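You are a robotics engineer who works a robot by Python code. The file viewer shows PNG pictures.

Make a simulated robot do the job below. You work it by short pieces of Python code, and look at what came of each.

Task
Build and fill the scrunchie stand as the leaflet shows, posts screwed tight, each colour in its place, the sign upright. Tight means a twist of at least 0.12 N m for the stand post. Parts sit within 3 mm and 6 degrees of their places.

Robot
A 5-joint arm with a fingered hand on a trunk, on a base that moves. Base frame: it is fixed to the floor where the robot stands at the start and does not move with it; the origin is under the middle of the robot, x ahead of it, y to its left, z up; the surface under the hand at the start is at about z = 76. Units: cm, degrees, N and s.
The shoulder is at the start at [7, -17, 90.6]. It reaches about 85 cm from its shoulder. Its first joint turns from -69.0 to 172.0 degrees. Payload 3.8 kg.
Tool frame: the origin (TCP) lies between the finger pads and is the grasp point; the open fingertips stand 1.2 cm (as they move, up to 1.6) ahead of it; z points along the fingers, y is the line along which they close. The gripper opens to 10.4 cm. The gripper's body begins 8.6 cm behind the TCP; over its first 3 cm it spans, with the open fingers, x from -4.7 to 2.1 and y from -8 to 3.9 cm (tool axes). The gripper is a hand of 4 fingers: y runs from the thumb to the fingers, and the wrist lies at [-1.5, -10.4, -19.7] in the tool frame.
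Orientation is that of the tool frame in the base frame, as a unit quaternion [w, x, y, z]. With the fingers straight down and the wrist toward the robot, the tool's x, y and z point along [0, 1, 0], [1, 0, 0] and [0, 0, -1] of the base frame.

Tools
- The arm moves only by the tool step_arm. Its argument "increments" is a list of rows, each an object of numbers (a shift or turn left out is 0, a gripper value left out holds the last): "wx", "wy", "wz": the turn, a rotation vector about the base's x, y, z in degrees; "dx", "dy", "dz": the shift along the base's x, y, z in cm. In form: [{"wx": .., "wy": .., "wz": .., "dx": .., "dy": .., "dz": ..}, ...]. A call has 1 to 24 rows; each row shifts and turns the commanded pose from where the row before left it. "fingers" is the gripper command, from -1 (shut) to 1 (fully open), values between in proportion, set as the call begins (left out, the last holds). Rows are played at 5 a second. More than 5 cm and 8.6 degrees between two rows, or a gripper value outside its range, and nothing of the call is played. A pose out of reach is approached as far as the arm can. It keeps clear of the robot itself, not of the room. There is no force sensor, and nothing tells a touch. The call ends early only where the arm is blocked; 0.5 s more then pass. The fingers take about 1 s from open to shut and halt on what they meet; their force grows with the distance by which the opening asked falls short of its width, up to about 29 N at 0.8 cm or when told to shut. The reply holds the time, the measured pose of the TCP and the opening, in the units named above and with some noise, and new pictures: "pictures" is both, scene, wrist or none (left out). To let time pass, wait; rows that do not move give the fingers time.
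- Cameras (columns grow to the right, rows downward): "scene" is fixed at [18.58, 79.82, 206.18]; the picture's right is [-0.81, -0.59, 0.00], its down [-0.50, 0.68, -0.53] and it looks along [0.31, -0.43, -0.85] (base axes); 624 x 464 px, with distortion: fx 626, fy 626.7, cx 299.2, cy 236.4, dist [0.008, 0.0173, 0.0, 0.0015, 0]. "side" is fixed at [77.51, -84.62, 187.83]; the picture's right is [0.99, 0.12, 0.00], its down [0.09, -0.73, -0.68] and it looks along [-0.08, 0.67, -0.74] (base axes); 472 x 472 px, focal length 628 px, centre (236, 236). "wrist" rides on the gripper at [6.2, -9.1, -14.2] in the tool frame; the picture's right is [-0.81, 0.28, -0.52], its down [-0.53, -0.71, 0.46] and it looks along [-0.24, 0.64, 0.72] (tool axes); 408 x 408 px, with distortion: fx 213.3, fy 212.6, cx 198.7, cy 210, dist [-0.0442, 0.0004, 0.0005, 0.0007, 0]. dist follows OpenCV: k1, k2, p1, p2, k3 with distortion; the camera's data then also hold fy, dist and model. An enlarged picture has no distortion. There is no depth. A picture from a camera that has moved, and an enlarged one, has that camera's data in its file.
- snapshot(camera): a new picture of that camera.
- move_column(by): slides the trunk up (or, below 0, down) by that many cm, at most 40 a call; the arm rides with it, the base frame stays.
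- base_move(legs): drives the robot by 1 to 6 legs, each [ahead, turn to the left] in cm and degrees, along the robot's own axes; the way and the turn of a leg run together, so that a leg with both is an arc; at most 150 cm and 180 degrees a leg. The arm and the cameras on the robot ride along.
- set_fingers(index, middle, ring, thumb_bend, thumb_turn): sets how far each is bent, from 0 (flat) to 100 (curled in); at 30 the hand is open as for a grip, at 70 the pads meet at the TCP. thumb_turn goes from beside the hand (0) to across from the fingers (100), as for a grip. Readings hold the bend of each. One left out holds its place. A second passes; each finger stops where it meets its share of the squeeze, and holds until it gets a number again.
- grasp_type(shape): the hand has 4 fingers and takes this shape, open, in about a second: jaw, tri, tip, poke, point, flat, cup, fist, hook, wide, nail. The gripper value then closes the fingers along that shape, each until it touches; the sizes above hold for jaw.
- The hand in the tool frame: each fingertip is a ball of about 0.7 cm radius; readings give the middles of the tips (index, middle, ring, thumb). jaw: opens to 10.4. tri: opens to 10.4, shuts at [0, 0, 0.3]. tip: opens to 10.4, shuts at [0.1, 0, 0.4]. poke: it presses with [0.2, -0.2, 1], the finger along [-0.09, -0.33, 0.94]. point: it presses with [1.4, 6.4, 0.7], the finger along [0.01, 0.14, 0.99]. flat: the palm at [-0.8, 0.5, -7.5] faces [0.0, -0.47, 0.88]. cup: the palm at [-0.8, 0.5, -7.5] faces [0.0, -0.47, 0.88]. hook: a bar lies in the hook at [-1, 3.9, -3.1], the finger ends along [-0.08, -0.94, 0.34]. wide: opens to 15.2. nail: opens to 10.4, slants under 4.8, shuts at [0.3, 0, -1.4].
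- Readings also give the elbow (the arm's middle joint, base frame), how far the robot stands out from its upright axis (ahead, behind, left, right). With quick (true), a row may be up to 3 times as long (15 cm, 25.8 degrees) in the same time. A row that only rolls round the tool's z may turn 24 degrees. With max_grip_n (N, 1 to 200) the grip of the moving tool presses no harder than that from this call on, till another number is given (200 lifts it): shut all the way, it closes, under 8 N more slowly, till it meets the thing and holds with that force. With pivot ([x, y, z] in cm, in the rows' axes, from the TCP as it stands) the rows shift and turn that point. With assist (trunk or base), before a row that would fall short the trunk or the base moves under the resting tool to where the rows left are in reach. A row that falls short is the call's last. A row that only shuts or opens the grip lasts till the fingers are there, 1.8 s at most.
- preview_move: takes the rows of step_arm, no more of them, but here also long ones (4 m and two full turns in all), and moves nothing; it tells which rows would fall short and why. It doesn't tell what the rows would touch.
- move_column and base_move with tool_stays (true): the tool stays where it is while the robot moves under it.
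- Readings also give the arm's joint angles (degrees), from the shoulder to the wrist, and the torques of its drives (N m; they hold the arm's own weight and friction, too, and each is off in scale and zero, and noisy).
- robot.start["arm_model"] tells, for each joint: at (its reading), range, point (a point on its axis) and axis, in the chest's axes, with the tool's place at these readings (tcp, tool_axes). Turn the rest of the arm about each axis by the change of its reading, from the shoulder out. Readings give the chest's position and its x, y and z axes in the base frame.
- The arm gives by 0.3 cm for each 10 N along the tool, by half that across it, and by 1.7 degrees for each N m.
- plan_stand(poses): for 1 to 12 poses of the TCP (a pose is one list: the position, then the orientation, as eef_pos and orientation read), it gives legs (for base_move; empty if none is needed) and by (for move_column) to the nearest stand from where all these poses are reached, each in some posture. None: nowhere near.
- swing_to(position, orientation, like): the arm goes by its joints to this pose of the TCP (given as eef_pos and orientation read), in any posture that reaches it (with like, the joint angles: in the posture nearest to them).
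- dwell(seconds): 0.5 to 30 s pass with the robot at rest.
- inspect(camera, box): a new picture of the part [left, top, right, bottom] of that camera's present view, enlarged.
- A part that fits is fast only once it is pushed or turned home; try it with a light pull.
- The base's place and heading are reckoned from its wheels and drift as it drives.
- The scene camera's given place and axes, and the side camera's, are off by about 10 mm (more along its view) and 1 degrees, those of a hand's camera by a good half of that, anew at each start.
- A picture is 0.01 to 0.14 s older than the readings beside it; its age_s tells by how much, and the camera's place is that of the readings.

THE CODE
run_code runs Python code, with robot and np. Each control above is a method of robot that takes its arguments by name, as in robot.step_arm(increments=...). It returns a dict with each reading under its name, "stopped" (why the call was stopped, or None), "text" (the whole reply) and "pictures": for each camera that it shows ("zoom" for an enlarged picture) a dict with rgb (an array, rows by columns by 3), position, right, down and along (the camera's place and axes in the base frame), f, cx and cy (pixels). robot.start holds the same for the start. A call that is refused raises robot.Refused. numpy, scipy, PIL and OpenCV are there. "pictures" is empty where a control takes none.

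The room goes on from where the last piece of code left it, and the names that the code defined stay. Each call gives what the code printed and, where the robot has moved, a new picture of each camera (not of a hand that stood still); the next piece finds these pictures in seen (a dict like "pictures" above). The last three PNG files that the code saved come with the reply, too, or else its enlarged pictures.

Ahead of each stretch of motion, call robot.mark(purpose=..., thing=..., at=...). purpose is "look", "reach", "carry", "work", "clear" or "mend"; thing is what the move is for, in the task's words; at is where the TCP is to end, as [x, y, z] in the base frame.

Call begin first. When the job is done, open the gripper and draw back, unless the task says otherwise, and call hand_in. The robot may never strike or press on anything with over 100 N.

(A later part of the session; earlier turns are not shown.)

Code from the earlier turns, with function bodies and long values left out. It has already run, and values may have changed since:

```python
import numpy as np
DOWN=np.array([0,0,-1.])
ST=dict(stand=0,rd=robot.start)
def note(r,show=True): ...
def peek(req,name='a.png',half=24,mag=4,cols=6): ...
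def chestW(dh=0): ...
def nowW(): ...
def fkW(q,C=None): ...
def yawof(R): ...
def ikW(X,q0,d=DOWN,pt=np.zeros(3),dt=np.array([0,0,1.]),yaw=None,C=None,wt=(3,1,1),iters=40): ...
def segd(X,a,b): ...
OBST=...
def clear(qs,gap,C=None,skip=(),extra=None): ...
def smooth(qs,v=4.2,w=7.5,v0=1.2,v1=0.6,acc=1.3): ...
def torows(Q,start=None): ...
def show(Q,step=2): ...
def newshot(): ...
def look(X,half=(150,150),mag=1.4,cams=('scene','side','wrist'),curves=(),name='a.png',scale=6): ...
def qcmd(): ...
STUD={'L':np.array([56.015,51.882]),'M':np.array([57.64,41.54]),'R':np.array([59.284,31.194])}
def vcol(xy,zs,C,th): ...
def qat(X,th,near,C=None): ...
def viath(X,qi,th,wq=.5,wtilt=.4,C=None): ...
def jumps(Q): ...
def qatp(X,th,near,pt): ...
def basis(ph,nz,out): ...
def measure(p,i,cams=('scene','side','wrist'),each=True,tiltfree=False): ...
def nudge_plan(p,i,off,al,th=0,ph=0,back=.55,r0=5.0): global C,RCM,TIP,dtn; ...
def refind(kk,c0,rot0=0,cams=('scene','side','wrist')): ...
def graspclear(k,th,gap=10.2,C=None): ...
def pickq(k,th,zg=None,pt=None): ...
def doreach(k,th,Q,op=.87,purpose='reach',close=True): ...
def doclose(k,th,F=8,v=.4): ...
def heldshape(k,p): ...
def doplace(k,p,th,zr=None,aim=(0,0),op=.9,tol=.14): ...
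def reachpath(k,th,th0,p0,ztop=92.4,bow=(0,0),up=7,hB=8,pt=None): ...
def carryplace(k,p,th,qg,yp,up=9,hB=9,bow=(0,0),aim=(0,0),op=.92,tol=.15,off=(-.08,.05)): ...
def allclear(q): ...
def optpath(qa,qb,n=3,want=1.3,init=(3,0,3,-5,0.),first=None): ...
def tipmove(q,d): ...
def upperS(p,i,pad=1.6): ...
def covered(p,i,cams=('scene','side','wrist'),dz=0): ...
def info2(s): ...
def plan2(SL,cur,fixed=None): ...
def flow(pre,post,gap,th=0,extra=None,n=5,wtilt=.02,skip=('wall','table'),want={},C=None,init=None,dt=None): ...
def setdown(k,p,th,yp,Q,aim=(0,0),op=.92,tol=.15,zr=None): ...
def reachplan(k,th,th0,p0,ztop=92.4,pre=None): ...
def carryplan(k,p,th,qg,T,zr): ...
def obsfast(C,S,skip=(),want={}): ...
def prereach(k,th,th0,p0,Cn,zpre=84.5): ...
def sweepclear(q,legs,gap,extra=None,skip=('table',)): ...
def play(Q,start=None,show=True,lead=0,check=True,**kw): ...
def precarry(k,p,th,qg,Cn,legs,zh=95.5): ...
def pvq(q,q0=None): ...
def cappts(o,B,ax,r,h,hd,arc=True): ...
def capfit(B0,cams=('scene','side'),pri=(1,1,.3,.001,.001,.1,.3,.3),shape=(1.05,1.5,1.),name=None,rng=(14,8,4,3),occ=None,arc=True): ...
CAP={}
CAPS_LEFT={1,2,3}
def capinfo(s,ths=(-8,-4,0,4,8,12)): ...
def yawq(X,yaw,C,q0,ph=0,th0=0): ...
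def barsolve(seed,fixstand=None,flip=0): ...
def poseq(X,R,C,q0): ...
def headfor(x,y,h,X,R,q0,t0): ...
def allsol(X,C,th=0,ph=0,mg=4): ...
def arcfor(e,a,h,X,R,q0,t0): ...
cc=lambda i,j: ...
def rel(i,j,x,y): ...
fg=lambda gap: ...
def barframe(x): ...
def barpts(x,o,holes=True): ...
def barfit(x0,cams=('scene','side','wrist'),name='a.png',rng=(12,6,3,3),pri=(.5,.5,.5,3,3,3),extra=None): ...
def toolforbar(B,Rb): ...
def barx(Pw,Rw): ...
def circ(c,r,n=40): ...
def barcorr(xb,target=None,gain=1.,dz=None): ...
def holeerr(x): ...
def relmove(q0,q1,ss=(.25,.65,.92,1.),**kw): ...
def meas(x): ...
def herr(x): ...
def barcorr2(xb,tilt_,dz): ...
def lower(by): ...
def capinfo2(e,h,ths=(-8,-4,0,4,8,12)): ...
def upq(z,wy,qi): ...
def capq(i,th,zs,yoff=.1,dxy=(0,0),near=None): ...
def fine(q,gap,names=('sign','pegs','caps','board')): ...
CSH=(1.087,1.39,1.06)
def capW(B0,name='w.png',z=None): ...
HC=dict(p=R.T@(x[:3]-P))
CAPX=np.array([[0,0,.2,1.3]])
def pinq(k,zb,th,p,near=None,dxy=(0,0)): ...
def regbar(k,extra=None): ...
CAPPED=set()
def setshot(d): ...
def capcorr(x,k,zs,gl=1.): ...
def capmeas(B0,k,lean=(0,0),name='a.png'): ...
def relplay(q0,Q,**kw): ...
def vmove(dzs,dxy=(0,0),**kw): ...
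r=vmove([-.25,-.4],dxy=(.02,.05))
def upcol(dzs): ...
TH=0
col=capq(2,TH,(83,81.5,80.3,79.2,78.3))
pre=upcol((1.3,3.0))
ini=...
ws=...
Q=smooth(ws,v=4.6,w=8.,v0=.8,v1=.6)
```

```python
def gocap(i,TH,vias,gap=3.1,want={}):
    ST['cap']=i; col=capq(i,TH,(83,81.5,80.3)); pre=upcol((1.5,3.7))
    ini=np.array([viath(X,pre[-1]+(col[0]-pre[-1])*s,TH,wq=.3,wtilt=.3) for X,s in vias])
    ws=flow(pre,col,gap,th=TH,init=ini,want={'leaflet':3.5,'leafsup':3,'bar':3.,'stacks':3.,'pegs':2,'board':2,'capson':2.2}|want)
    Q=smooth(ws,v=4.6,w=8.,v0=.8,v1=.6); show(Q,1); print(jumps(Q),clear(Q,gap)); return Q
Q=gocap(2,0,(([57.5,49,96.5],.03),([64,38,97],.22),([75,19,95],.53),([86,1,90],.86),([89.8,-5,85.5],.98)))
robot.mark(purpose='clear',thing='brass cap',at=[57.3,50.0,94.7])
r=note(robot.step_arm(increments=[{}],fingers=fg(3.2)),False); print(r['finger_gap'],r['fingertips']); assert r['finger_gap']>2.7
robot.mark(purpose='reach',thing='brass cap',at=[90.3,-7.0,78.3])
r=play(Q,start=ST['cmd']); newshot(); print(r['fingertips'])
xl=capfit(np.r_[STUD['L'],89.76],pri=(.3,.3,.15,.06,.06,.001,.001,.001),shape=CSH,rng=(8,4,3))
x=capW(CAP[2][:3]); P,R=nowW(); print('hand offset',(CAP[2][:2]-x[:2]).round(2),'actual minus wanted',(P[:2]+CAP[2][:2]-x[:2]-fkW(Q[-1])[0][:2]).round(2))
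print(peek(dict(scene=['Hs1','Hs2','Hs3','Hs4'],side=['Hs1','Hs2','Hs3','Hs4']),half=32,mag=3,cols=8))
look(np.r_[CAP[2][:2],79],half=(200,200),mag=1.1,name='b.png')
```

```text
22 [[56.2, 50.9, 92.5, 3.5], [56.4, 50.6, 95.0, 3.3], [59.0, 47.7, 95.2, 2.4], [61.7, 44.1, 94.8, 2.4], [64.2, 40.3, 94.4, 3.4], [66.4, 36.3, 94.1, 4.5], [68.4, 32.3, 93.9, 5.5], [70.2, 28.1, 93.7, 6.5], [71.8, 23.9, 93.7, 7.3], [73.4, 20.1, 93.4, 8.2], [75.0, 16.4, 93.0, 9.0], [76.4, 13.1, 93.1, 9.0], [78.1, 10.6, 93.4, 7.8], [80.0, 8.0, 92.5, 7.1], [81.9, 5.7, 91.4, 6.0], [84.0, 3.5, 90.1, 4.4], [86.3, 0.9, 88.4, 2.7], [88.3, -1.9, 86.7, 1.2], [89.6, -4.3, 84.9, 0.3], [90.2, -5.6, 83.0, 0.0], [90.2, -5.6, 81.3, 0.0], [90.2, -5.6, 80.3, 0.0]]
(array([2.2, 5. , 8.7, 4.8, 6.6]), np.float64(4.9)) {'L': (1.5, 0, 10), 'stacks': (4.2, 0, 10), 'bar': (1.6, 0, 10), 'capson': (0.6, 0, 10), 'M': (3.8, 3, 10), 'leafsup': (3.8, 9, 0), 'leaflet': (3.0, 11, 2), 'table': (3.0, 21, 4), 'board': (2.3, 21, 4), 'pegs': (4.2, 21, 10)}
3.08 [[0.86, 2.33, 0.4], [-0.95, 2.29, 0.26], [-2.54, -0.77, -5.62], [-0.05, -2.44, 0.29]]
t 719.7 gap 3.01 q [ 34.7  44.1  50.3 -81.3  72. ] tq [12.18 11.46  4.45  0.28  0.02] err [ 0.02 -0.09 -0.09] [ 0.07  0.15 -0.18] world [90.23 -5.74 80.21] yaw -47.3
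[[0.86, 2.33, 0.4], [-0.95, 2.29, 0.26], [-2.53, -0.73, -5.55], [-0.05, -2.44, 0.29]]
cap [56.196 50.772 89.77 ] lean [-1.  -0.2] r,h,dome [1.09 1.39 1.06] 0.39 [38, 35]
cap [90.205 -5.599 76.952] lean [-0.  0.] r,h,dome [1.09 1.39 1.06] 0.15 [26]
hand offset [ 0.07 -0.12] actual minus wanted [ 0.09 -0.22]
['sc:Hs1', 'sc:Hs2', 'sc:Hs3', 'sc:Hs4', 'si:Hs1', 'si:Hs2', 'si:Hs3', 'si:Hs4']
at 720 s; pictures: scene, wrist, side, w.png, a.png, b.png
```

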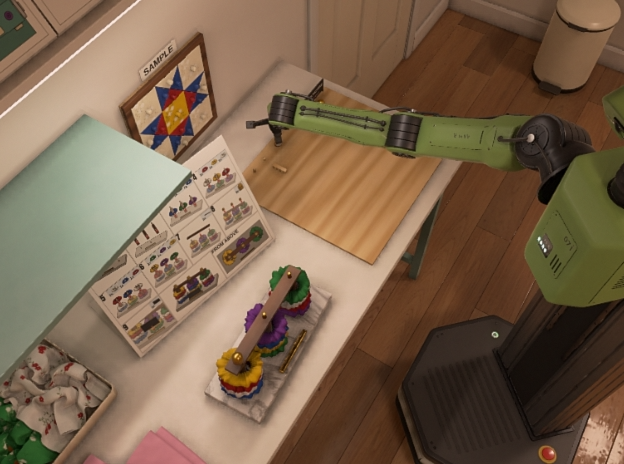

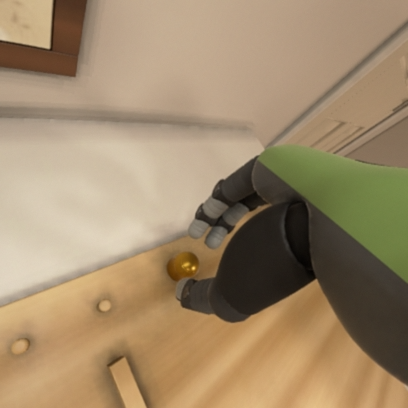

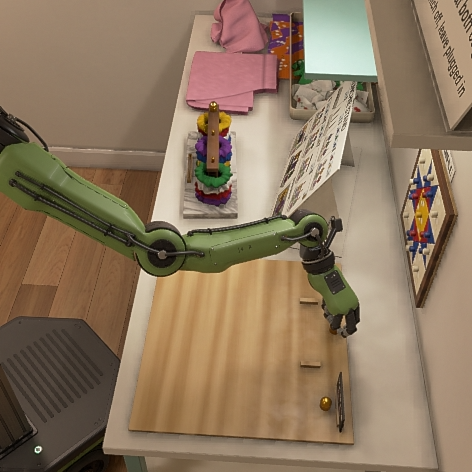

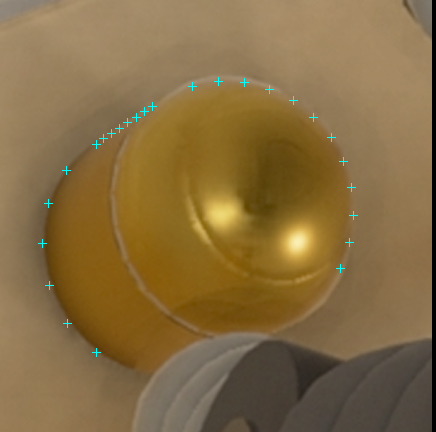

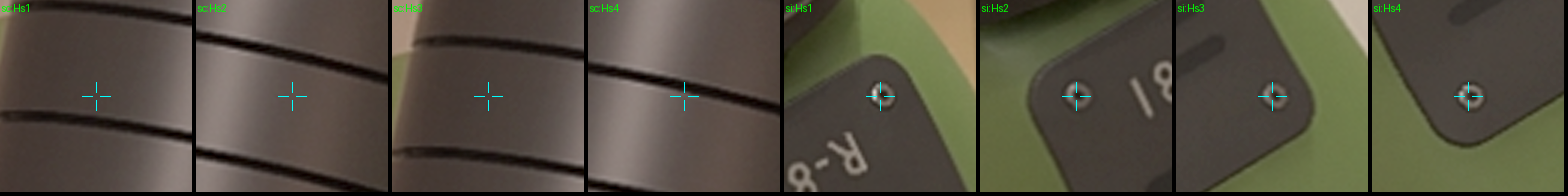

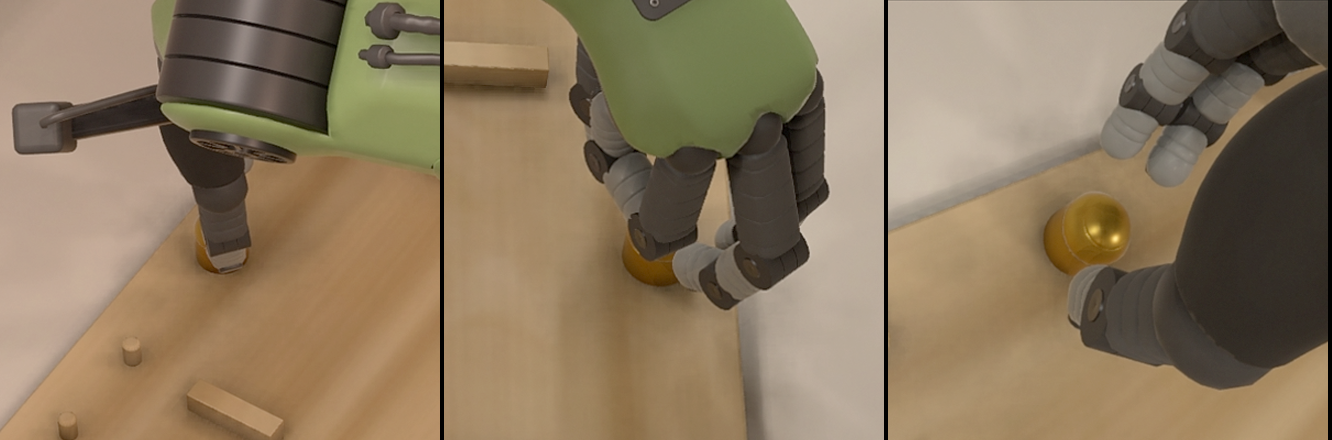

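```python
def grabcap(i,TH,dxy):
    col=capq(i,TH,(79.3,78.36),dxy=dxy,near=qcmd())
    r=play(smooth([qcmd()]+col,v=1.1,v0=.8,v1=.4),start=ST['cmd'])
    r=note(robot.step_arm(increments=[{}],fingers=fg(1.25),max_grip_n=10)); print(r['fingertips'],r['bend']); newshot()
    x=capW(CAP[i][:3]); P,R=nowW(); HC['p']=R.T@(x[:3]-P); print(HC); return r
def carrycap(k,TH,vias,lift=((79.5,0),(81.5,0)),want={}):
    q0=qcmd(); P0=fkW(q0)[0]; pre=[q0]+[qat([P0[0]-d,P0[1],z],TH,q0) for z,d in lift]
    post=[pinq(k,z,TH,HC['p']) for z in(94.0,92.6,91.7)]
    ini=np.array([viath(X,pre[-1]+(post[0]-pre[-1])*s,TH,wq=.3,wtilt=.3) for X,s in vias])
    ws=flow(pre,post,1.7,th=TH,extra=CAPX,init=ini,want={'leaflet':3.5,'leafsup':3,'bar':3.,'stacks':3.,'pegs':1.5,'board':1.5,'capson':2.5}|want)
    Q=smooth(ws,v=4.5,w=8.,v0=.6,v1=.6); show(Q,1); print(jumps(Q),clear(Q,1.7,extra=CAPX)); return Q
r=grabcap(2,0,(-.06,.17))
Q=carrycap('M',0,(([88.5,-4,85],.04),([81,4,91],.22),([70,20,96],.53),([61,35,97.5],.85),([58,39.8,96.8],.98)))
look(np.r_[CAP[2][:2],78.3],half=(130,130),mag=1.7,name='b.png')
```

```text
t 720.8 gap 3.01 q [ 33.8  43.3  48.4 -77.6  71.3] tq [10.5  11.2   4.64  0.1   0.06] err [ 0.01 -0.14 -0.08] [-0.09  0.21 -0.23] world [90.16 -5.62 78.28] yaw -45.2
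t 721.9 stopped None P [90.22, -6.99, 78.24] gap 1.49 q [33.8, 43.3, 48.3, -77.5, 71.3] tq [11.45, 11.79, 4.69, 0.23, 0.12]
    ["joints allow a turn about the tool's z of: [0.0, 0.0]"]
[[0.85, 1.39, 0.37], [-0.9, 1.48, 0.38], [-2.51, -0.77, -5.97], [-0.09, -1.52, 0.32]] [64.0, 64.0, 98.0, 64.0, 100.0]
cap [90.16  -5.629 76.952] lean [-0.  0.] r,h,dome [1.09 1.39 1.06] 0.03 [19]
{'p': array([-0.006, -0.008,  1.288])}
20 [[90.1, -5.5, 79.6, 0.0], [90.1, -5.4, 82.0, 0.0], [89.6, -3.4, 85.1, 0.2], [88.2, -0.5, 88.1, 1.0], [86.3, 2.7, 90.5, 2.0], [84.3, 5.9, 92.4, 2.7], [82.2, 8.8, 93.9, 3.4], [80.1, 11.6, 95.1, 4.0], [78.0, 14.3, 96.0, 4.4], [76.0, 17.2, 96.5, 4.8], [73.9, 20.2, 96.9, 4.8], [71.8, 23.2, 96.7, 4.9], [69.5, 26.5, 96.8, 4.6], [67.0, 29.9, 96.9, 4.0], [64.2, 33.3, 96.7, 3.2], [61.6, 36.3, 96.6, 2.2], [59.4, 38.7, 96.4, 1.1], [57.8, 40.3, 95.6, 0.1], [57.7, 40.4, 94.0, 0.0], [57.7, 40.4, 93.0, 0.0]]
(array([1.9, 5.2, 8.4, 5.7, 6.1]), np.float64(4.9)) {'table': (1.9, 0, 19), 'board': (1.2, 0, 19), 'pegs': (4.2, 0, 10), 'leaflet': (3.1, 8, 2), 'bar': (1.7, 19, 19), 'M': (0.3, 19, 19), 'stacks': (4.9, 19, 4)}
at 722 s; pictures: scene, wrist, side, w.png, b.png
```

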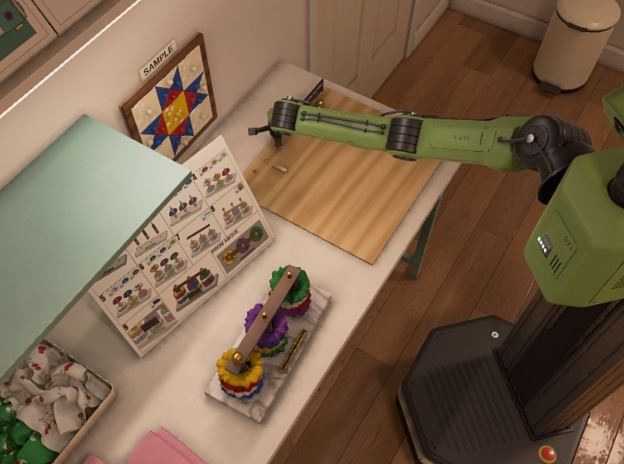

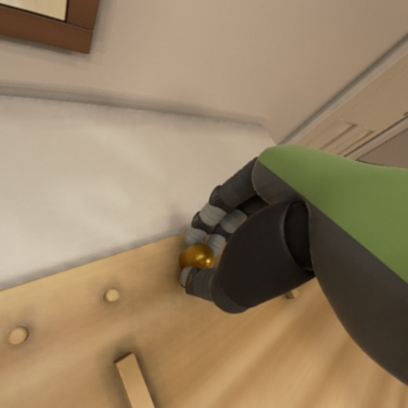

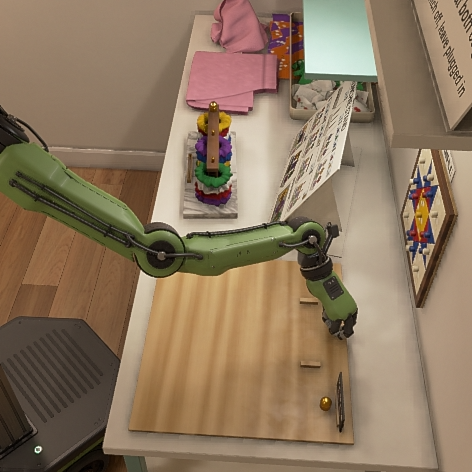

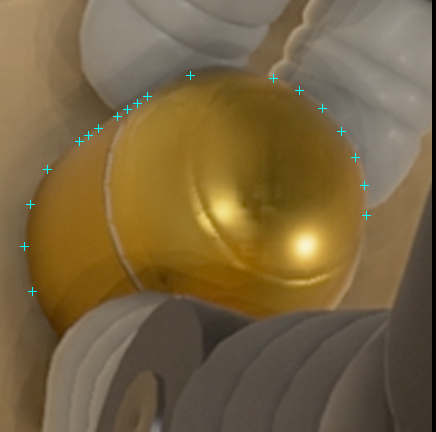

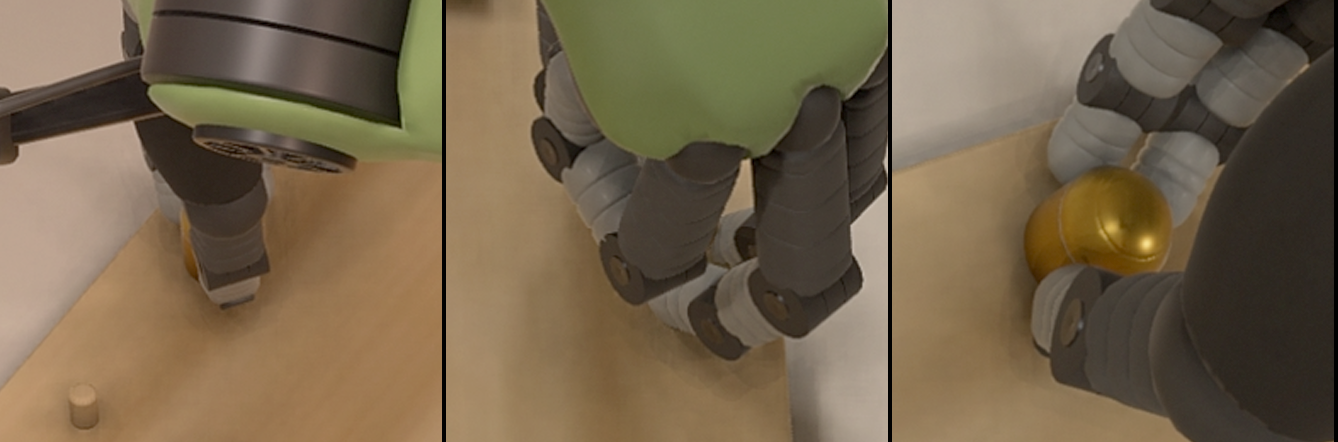

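```python
robot.mark(purpose='carry',thing='brass cap',at=[58.6,39.6,93.0])
r=play(Q,start=ST['cmd']); newshot(); print(r['fingertips'])
P,R=nowW(); xc=capmeas(P+R@HC['p']+[.05,.05,0],'M')
```

```text
t 726.3 gap 1.49 q [ 38.2  -5.5  97.7 -99.5  -7.2] tq [15.08 -1.73  5.39  0.65  0.03] err [ 0.01 -0.24 -0.11] [-0.19  0.17 -0.02] world [57.7  40.2  92.88] yaw 58.8
[[0.87, 1.26, 0.39], [-0.92, 1.38, 0.4], [-2.46, -0.37, -6.57], [-0.09, -1.52, 0.32]]
hand offset by bar [-0.08  0.01  0.  ] yaw 0.06 0.05 [22, 16, 22]
cap [57.634 40.198 91.499] lean [2.1 1. ] r,h,dome [1.09 1.39 1.06] 0.22 [17, 21, 22]
   off pin [-0.06 -0.23] above seat 1.74
at 726 s; pictures: scene, wrist, side, a.png
```

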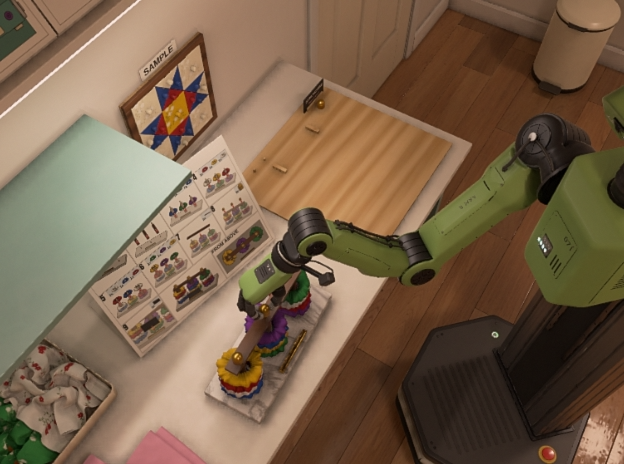

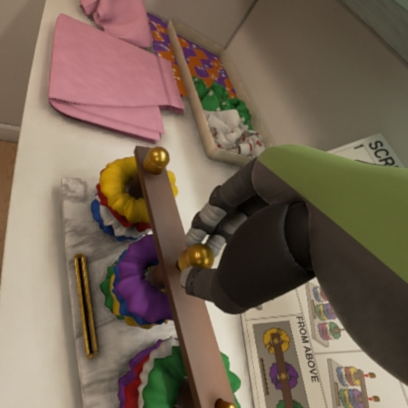

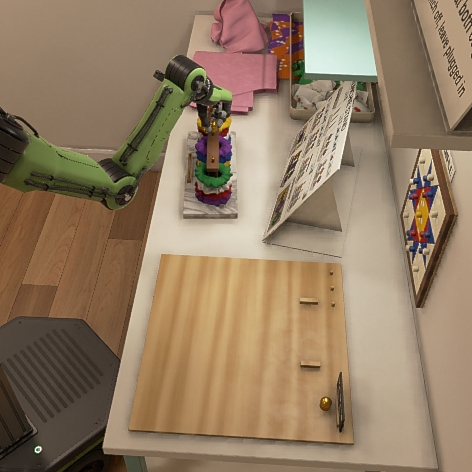

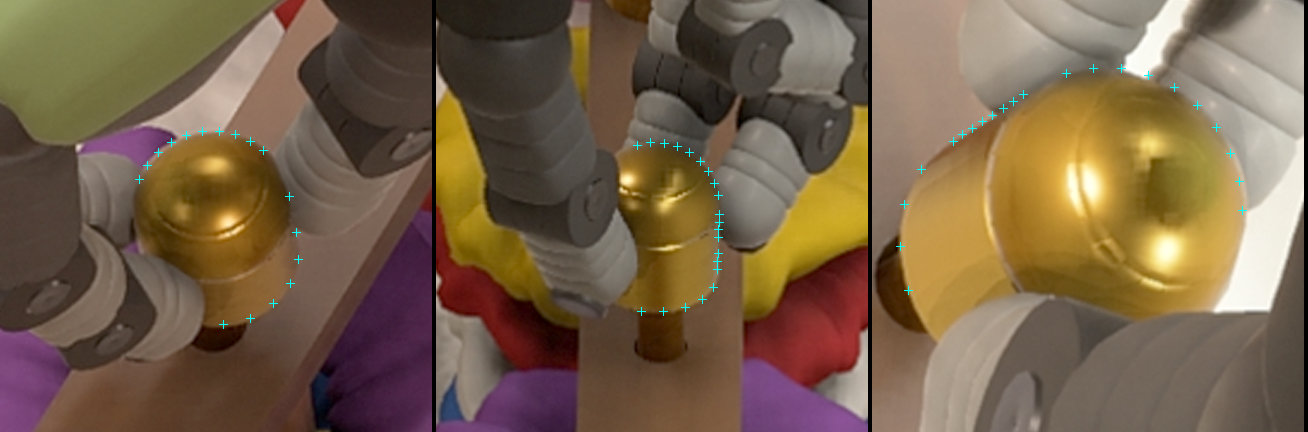

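```python
robot.mark(purpose='carry',thing='brass cap',at=[58.6,39.8,91.1])
q0,Qs=capcorr(xc,'M',[91.4,91.3,91.05,90.75,90.45],gl=.8); Qs[0]=q0+(Qs[0]-q0)*.7
r=relplay(q0,Qs); xc=capmeas(np.r_[STUD['M'],90.45],'M',name='b.png'); assert xc[2]<90.65
xc0=xc.copy(); xc0[:2]=STUD['M']+(xc[:2]-STUD['M'])*.6
q0,Qs=capcorr(xc0,'M',[90.15,89.9,89.77],gl=0)
r=relplay(q0,Qs); xc=capmeas(np.r_[STUD['M'],89.8],'M')
```

```text
dq [-0.84 -0.28  0.75  1.63 -1.82] q [ 37.   -5.8  97.5 -96.4  -9.1] dyaw 1.4
t 728.5 gap 1.5 q [ 36.5  -5.7  97.8 -96.2  -8.8] tq [15.55 -1.32  5.8   0.91  0.  ] err [-0.04 -0.14 -0.02] [-0.07  0.05 -0.36] world [57.66 40.51 91.92] yaw 59.9
hand offset by bar [0.05 0.02 0.01] yaw 0.02 0.13 [17, 11, 22]
cap [57.741 40.476 90.551] lean [ 1.5 -0.1] r,h,dome [1.09 1.39 1.06] 0.25 [16, 23, 22]
   off pin [0.05 0.05] above seat 0.8
dq [-0.48 -0.   -0.07  0.55 -0.05] q [ 36.1  -5.8  97.3 -95.2  -9.1] dyaw -0.0
t 729.4 gap 1.5 q [ 35.6  -5.7  97.7 -95.   -8.9] tq [14.78 -1.42  5.12  0.69  0.01] err [-0.07 -0.22 -0.14] [ 0.15 -0.01 -0.23] world [57.6  40.41 91.02] yaw 60.0
hand offset by bar [0.15 0.06 0.01] yaw 0.02 0.26 [15, 9, 20]
cap [57.775 40.405 89.802] lean [-2.   0.7] r,h,dome [1.09 1.39 1.06] 0.35 [17, 22, 21]
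   off pin [ 0.09 -0.03] above seat 0.05
at 729 s; pictures: scene, wrist, side, b.png, a.png
```

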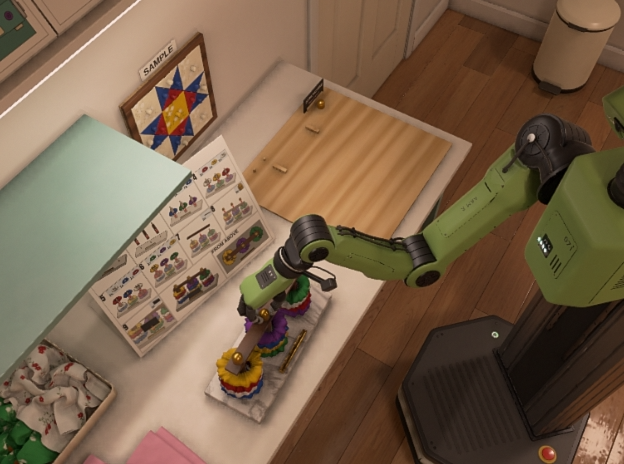

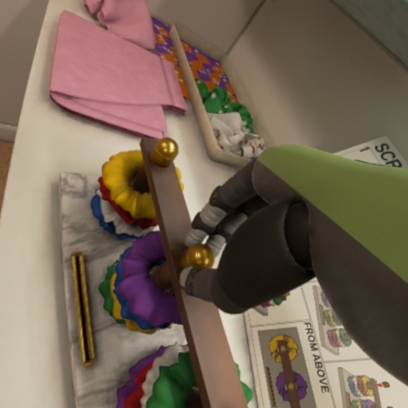

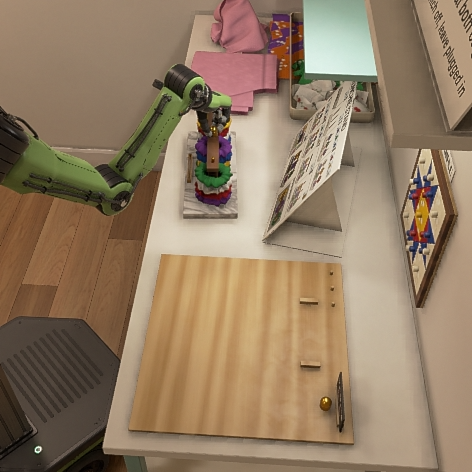

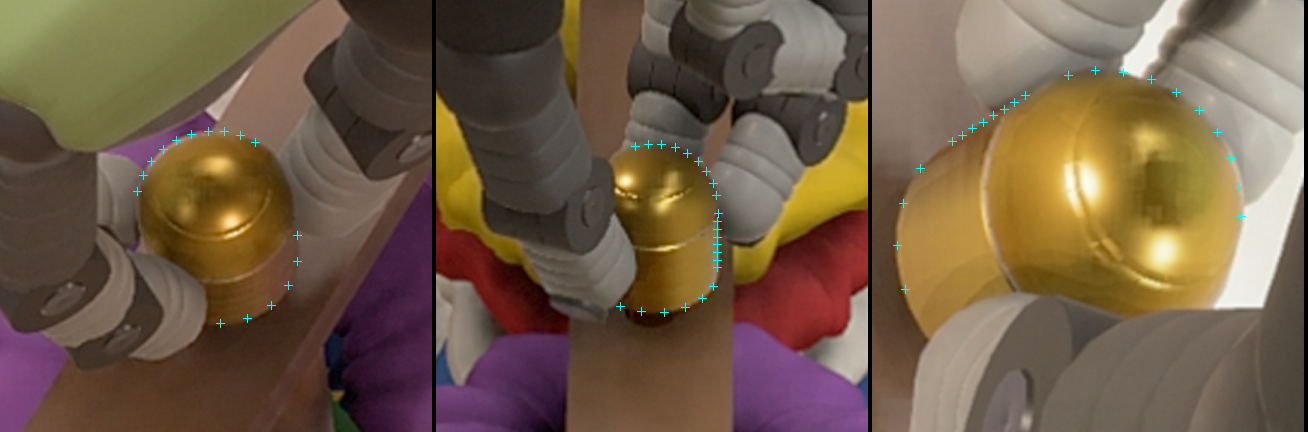

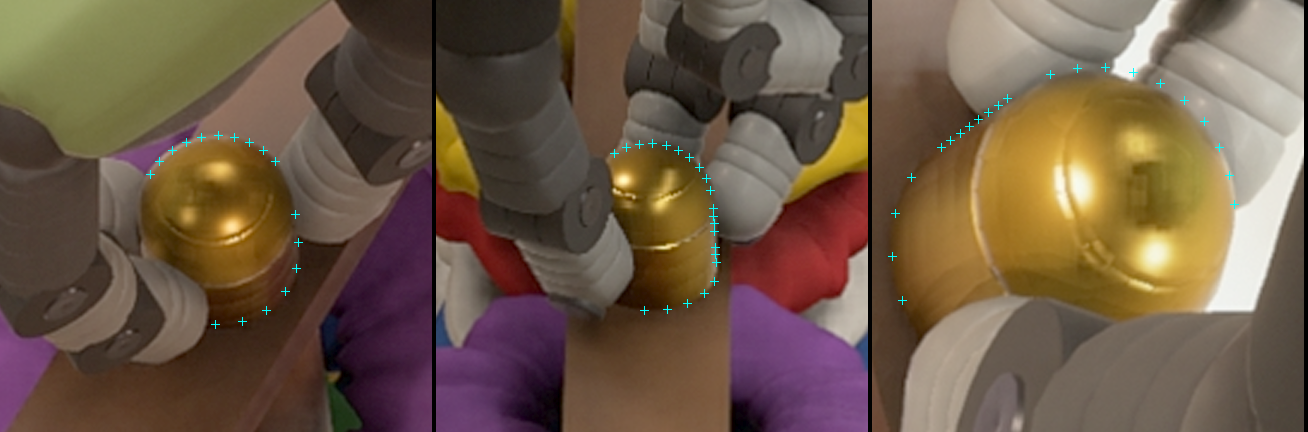

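```python
robot.mark(purpose='work',thing='brass cap',at=[58.5,39.7,90.9])
r=vmove([-.3,-.6],dxy=(-.04,0)); xc=capmeas(np.r_[STUD['M'],89.77],'M',name='b.png')
r=vmove([.4,.65,.74]); xc=capmeas(np.r_[STUD['M'],89.85],'M')
```

```text
t 730.3 gap 1.52 q [ 35.1  -5.7  97.7 -94.3  -9. ] tq [11.31 -1.48  2.92 -0.06 -0.06] err [-0.13 -0.18  0.29] [ 0.37 -0.07 -0.37] world [57.5  40.45 90.85] yaw 59.9
hand offset by bar [0.15 0.09 0.01] yaw 0.04 0.17 [15, 7, 20]
cap [57.764 40.433 89.771] lean [-0.4  1. ] r,h,dome [1.09 1.39 1.06] 0.31 [15, 24, 22]
   off pin [0.07 0.  ] above seat 0.02
t 731.4 gap 1.46 q [ 35.6  -5.8  97.8 -95.2  -8.9] tq [15.54 -1.65  5.16  0.61  0.03] err [-0.01 -0.15 -0.14] [ 0.21  0.21 -0.4 ] world [57.62 40.48 91.16] yaw 59.9
hand offset by bar [0.01 0.19 0.01] yaw 0.06 0.2 [15, 8, 20]
cap [57.684 40.538 89.989] lean [ 3.4 -0.9] r,h,dome [1.09 1.39 1.06] 0.31 [14, 21, 21]
   off pin [-0.01  0.11] above seat 0.23
at 731 s; pictures: scene, wrist, side, b.png, a.png
```

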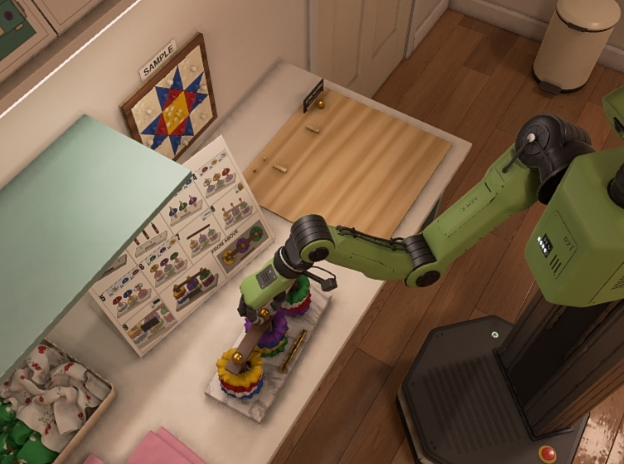

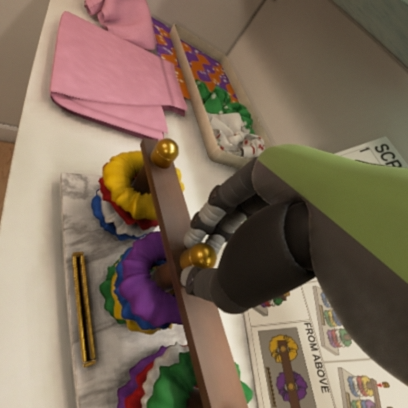

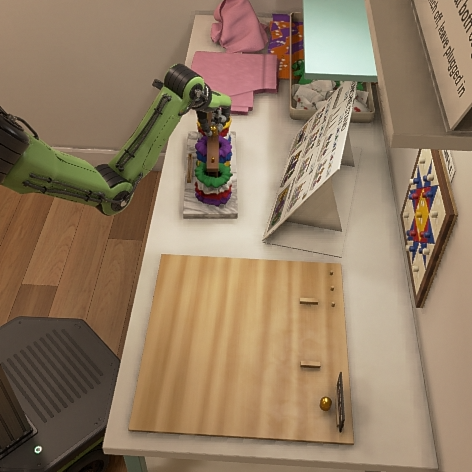

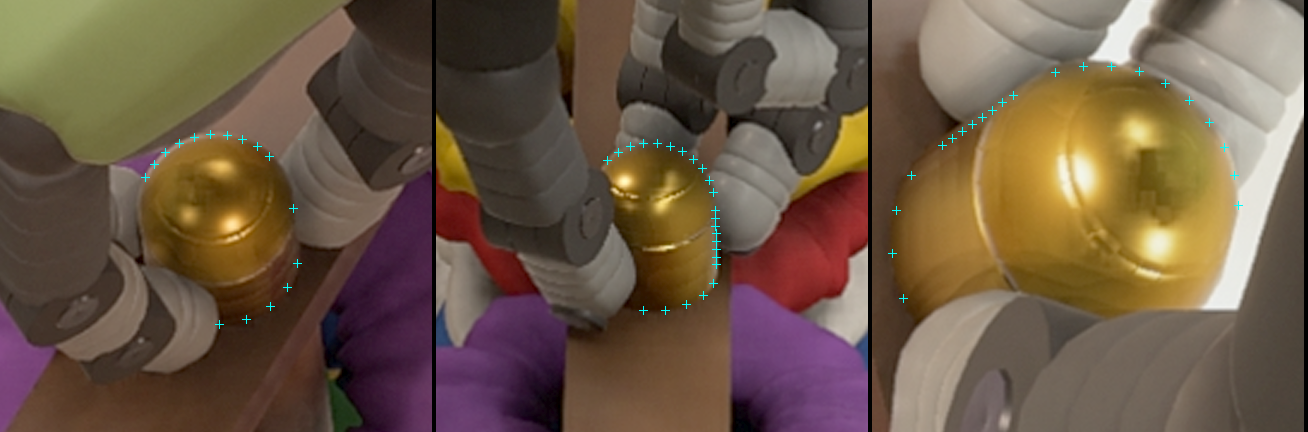

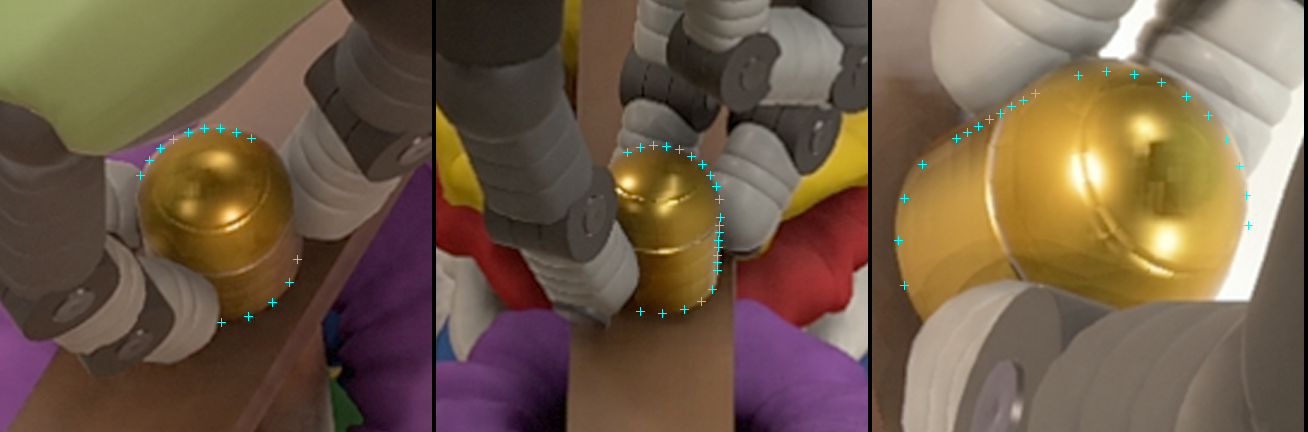

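```python
robot.mark(purpose='carry',thing='brass cap',at=[58.6,39.7,90.9])
r=vmove([-.2,-.3],dxy=(0,-.06)); xc=capmeas(np.r_[STUD['M'],89.77],'M',name=None)
CAPS_LEFT.discard(2); CAPPED.add('M'); ST['cap']=3
for TH in (6,8,10,12):
    col=capq(3,TH,(84,81.5,78.35)); R_=vcol(STUD['R'],[90.8,95.],chestW(),TH)
    print(TH,[(q.round(0).astype(int).tolist(),round(yawof(fkW(q)[1]),1)) for q in col],[fine(q,3.1,('sign','board')) for q in col],[[c_[1].round(0).tolist() for c_ in c] for c in R_])
look(np.r_[STUD['M'],90.5],half=(130,130),mag=1.7,name='b.png')
```

```text
t 732.3 gap 1.42 q [ 35.2  -5.8  98.  -94.9  -9. ] tq [14.12 -2.31  4.79  0.4  -0.04] err [-0.01 -0.15 -0.07] [ 0.18  0.1  -0.33] world [57.62 40.42 90.93] yaw 59.9
hand offset by bar [-0.01  0.15  0.01] yaw 0.07 0.19 [15, 8, 20]
cap [57.677 40.414 89.791] lean [0.7 0.2] r,h,dome [1.09 1.39 1.06] 0.47 [13, 23, 21]
   off pin [-0.01 -0.02] above seat 0.04
6 [([43, 56, 29, -89, 101], np.float64(-94.7)), ([42, 55, 26, -83, 101], np.float64(-92.2)), ([41, 53, 22, -76, 99], np.float64(-87.7))] [{'sign': 1.94, 'board': 5.94}, {'sign': 1.09, 'board': 3.44}, {'sign': 0.53, 'board': 0.29}] []
8 [([42, 56, 30, -89, 105], np.float64(-97.8)), ([41, 54, 27, -84, 105], np.float64(-95.4)), ([40, 53, 23, -77, 103], np.float64(-91.0))] [{'sign': 1.87, 'board': 5.91}, {'sign': 1.19, 'board': 3.41}, {'sign': 0.65, 'board': 0.26}] []
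10 [([41, 55, 31, -90, 109], np.float64(-100.8)), ([40, 54, 28, -85, 109], np.float64(-98.4)), ([39, 53, 24, -78, 107], np.float64(-94.1))] [{'sign': 1.78, 'board': 5.88}, {'sign': 1.07, 'board': 3.38}, {'sign': 0.77, 'board': 0.23}] []
12 [([41, 55, 32, -91, 113], np.float64(-103.4)), ([40, 54, 29, -86, 113], np.float64(-101.1)), ([38, 53, 25, -79, 111], np.float64(-96.9))] [{'sign': 1.7, 'board': 5.85}, {'sign': 0.95, 'board': 3.35}, {'sign': 0.75, 'board': 0.2}] []
at 732 s; pictures: scene, wrist, side, b.png
```

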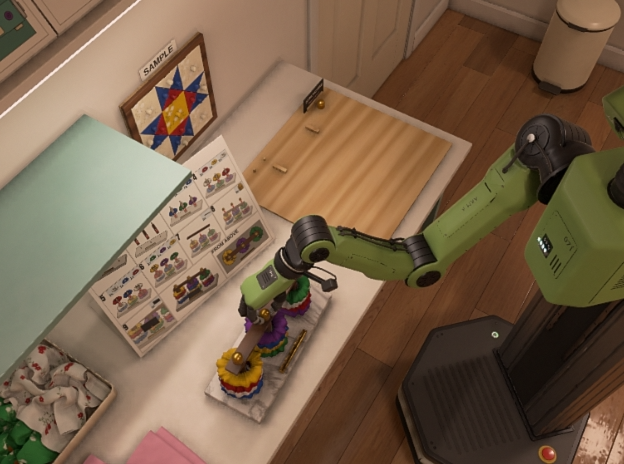

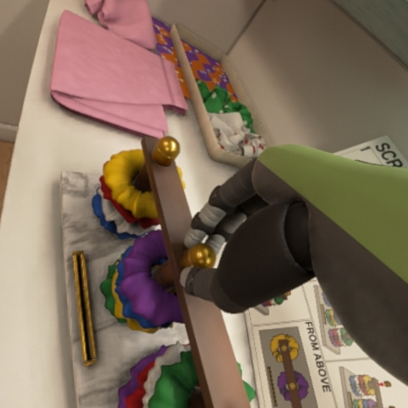

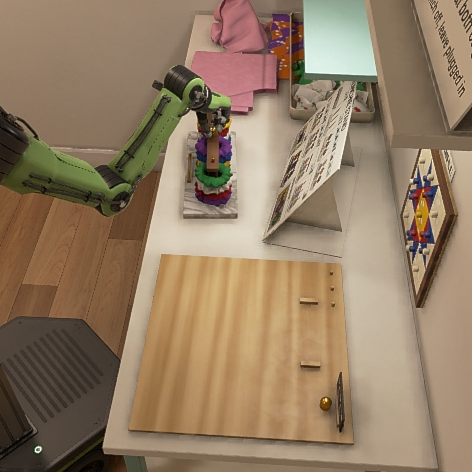

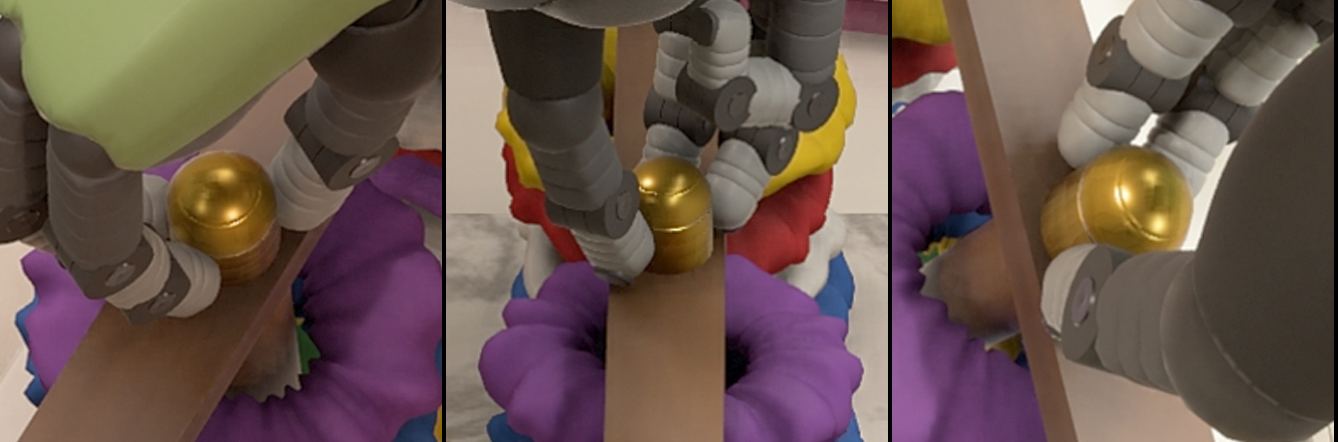

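```python
TH=8
for zb in (89.75,91.7,92.6,94):
    q=qatp(np.r_[STUD['R'],zb],TH,np.array([25,3,115,-107,8.]),np.array([0,0,1.3])); print(zb,q.round(1),round(yawof(fkW(q)[1])))
def gocap3(i,TH,vias,zs,gap=3.1,want={}):
    ST['cap']=i; col=capq(i,TH,zs); pre=upcol((1.5,3.7))
    ini=np.array([viath(X,pre[-1]+(col[0]-pre[-1])*s,TH,wq=.3,wtilt=.3) for X,s in vias])
    ws=flow(pre,col,gap,th=TH,init=ini,want={'leaflet':3.5,'leafsup':3,'bar':3.,'stacks':3.,'pegs':2,'board':2,'capson':2.2,'sign':2.2}|want)
    Q=smooth(ws,v=4.6,w=8.,v0=.8,v1=.6); show(Q,1); print(jumps(Q),clear(Q,gap)); return Q
Q=gocap3(3,TH,(([59,38.5,96],.03),([66,26,96],.2),([76,4,94],.5),([85,-16,90.5],.85),([88.3,-22.8,87],.98)),(84.6,82.4,80.4))
print(len(Q),robot.preview_move(increments=torows(Q,ST['cmd'])[:24])['text'][:30])
```

```text
89.75 [  26.     5.4  116.4 -105.1   21. ] 31
91.7 [  28.5    5.4  117.3 -108.5   20.9] 30
92.6 [  29.8    5.4  117.7 -110.1   20.8] 30
94 [  31.7    5.4  118.1 -112.5   20.7] 30
26 [[57.6, 40.6, 92.4, 1.9], [57.8, 40.4, 95.1, 1.8], [60.3, 37.4, 95.6, 1.9], [63.0, 33.9, 95.7, 2.4], [65.4, 30.6, 95.6, 2.6], [67.5, 27.6, 95.4, 2.5], [69.5, 24.7, 95.0, 2.4], [71.4, 22.0, 94.7, 2.1], [73.4, 19.5, 94.6, 1.4], [75.2, 17.0, 94.2, 0.8], [77.1, 14.5, 93.7, 0.6], [78.8, 12.0, 93.2, 0.6], [80.6, 9.7, 92.6, 1.1], [82.3, 7.2, 91.9, 1.7], [83.8, 4.5, 91.2, 2.2], [85.2, 1.8, 90.5, 2.7], [86.5, -1.1, 89.7, 3.2], [87.6, -4.2, 89.0, 3.7], [88.5, -7.6, 88.3, 4.4], [89.1, -11.3, 87.5, 5.2], [89.4, -15.5, 86.8, 6.2], [89.3, -19.5, 86.1, 7.1], [88.9, -22.6, 85.2, 7.8], [88.8, -23.5, 83.1, 8.0], [88.8, -23.4, 81.4, 8.0], [88.8, -23.4, 80.4, 8.0]]
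(array([2.9, 5.1, 7.3, 4.6, 6.6]), np.float64(5.0)) {'M': (1.5, 0, 10), 'stacks': (4.3, 0, 10), 'bar': (1.6, 0, 10), 'capson': (0.6, 0, 10), 'R': (4.4, 3, 10), 'leafsup': (5.0, 8, 0), 'leaflet': (2.6, 10, 0), 'sign': (1.2, 25, 0), 'table': (3.0, 25, 4), 'board': (2.3, 25, 4), 'pegs': (5.4, 25, 10)}
26 every row is in reach
fingerti
at 732 s; pictures: scene, wrist, side
```

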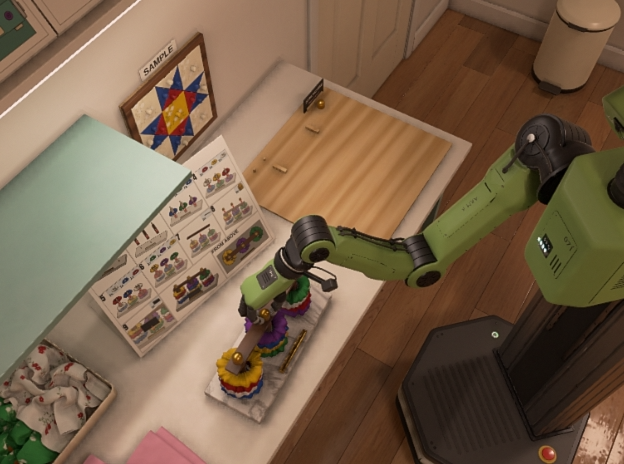

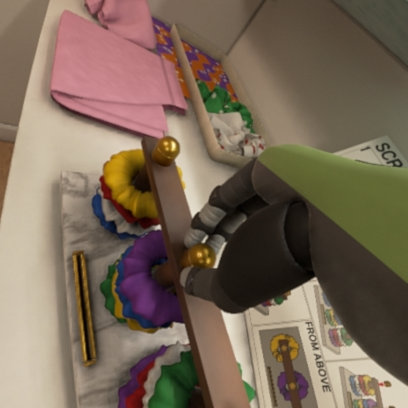

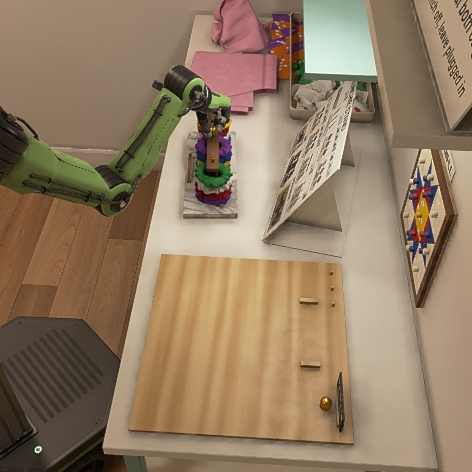

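```python
ST['cap']=3; col=capq(3,TH,(84.4,82.4,80.4)); pre=upcol((1.5,3.6))
ini=np.array([viath(X,pre[-1]+(col[0]-pre[-1])*s,TH,wq=.3,wtilt=.3) for X,s in (([59,38.5,96],.03),([66,26,96],.2),([76,4,94],.5),([85,-16,90.5],.85),([88.3,-22.8,87],.98))])
ws=flow(pre,col,3.1,th=TH,init=ini,want={'leaflet':4.2,'leafsup':3,'bar':3.,'stacks':3.,'pegs':2,'board':2,'capson':2.2,'sign':2.2})
for v_ in (4.9,):
    Q=smooth(ws,v=v_,w=8.45,v0=1.0,v1=.8,acc=1.7)
rows=torows(Q,ST['cmd']); print(len(Q),max(np.hypot(np.hypot(r_['dx'],r_['dy']),r_['dz']) for r_ in rows),max(np.hypot(np.hypot(r_['wx'],r_['wy']),r_['wz']) for r_ in rows),clear(Q,3.1)); show(Q,1)
assert max(np.hypot(np.hypot(r_['dx'],r_['dy']),r_['dz']) for r_ in rows)<5 and max(np.hypot(np.hypot(r_['wx'],r_['wy']),r_['wz']) for r_ in rows)<8.6 and clear(Q,3.1)['leaflet'][0]>2.4
robot.mark(purpose='clear',thing='brass cap',at=[58.6,39.7,94.6])
r=note(robot.step_arm(increments=[{}],fingers=fg(3.2)),False); print(r['finger_gap'],r['fingertips']); assert r['finger_gap']>2.7
robot.mark(purpose='reach',thing='brass cap',at=[88.5,-24.8,78.3])
r=play(Q,start=ST['cmd']); newshot(); print(r['fingertips'])
xl=capfit(np.r_[STUD['M'],89.76],pri=(.3,.3,.15,.06,.06,.001,.001,.001),shape=CSH,rng=(8,4,3))
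x=capW(CAP[3][:3]); P,R=nowW(); print('hand offset',(CAP[3][:2]-x[:2]).round(2),'actual minus wanted',(P[:2]+CAP[3][:2]-x[:2]-fkW(Q[-1])[0][:2]).round(2))
print(peek(dict(scene=['Hs1','Hs2','Hs3','Hs4'],side=['Hs1','Hs2','Hs3','Hs4']),half=32,mag=3,cols=8))
look(np.r_[CAP[3][:2],79],half=(200,200),mag=1.1,name='b.png')
```

```text
24 4.86337880053818 8.389762471195914 {'M': (1.7, 0, 10), 'stacks': (4.7, 0, 10), 'bar': (2.0, 0, 10), 'capson': (0.8, 0, 10), 'R': (5.1, 2, 10), 'leaflet': (3.8, 8, 0), 'sign': (1.2, 23, 0), 'board': (2.3, 23, 4), 'table': (3.0, 23, 4), 'pegs': (5.4, 23, 10)}
24 [[57.6, 40.6, 92.8, 1.9], [58.6, 39.5, 95.4, 1.9], [61.8, 35.9, 95.8, 2.9], [64.8, 32.1, 96.1, 4.0], [67.5, 28.4, 96.2, 4.7], [70.0, 24.8, 96.3, 5.2], [72.2, 21.5, 96.3, 5.3], [74.2, 18.3, 96.1, 5.2], [76.2, 15.4, 96.1, 4.9], [78.2, 12.6, 95.9, 4.4], [80.0, 9.8, 95.5, 3.9], [81.7, 7.3, 94.9, 3.1], [83.3, 4.8, 94.3, 2.5], [84.8, 2.3, 93.6, 2.3], [86.1, -0.3, 92.6, 2.6], [87.3, -2.9, 91.6, 3.3], [88.3, -5.8, 90.5, 4.1], [89.0, -9.0, 89.4, 4.9], [89.5, -12.7, 88.3, 5.9], [89.6, -17.0, 87.1, 6.9], [89.2, -21.1, 86.0, 7.6], [88.8, -23.6, 84.0, 8.0], [88.8, -23.4, 81.7, 8.0], [88.8, -23.4, 80.4, 8.0]]
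2.99 [[0.89, 2.31, 0.44], [-0.87, 2.33, 0.4], [-2.46, -0.7, -5.61], [0.03, -2.42, 0.27]]
t 739.0 gap 3.02 q [ 40.9  53.8  24.4 -80.9 104.3] tq [ 8.82 12.59  4.22 -0.18  0.09] err [-0.02 -0.21 -0.1 ] [ 0.13 -0.05 -0.03] world [ 88.82 -23.61  80.3 ] yaw -94.1
[[0.89, 2.31, 0.44], [-0.87, 2.33, 0.4], [-2.46, -0.7, -5.61], [0.03, -2.42, 0.27]]
cap [57.674 40.392 89.752] lean [ 0.6 -0.7] r,h,dome [1.09 1.39 1.06] 0.42 [38, 38]
cap [ 88.846 -23.527  76.958] lean [0. 0.] r,h,dome [1.09 1.39 1.06] 0.07 [24]
hand offset [-0.02  0.02] actual minus wanted [-0.04 -0.19]
['sc:Hs1', 'sc:Hs2', 'sc:Hs3', 'sc:Hs4', 'si:Hs1', 'si:Hs2', 'si:Hs3', 'si:Hs4']
at 739 s; pictures: scene, wrist, side, w.png, a.png, b.png
```

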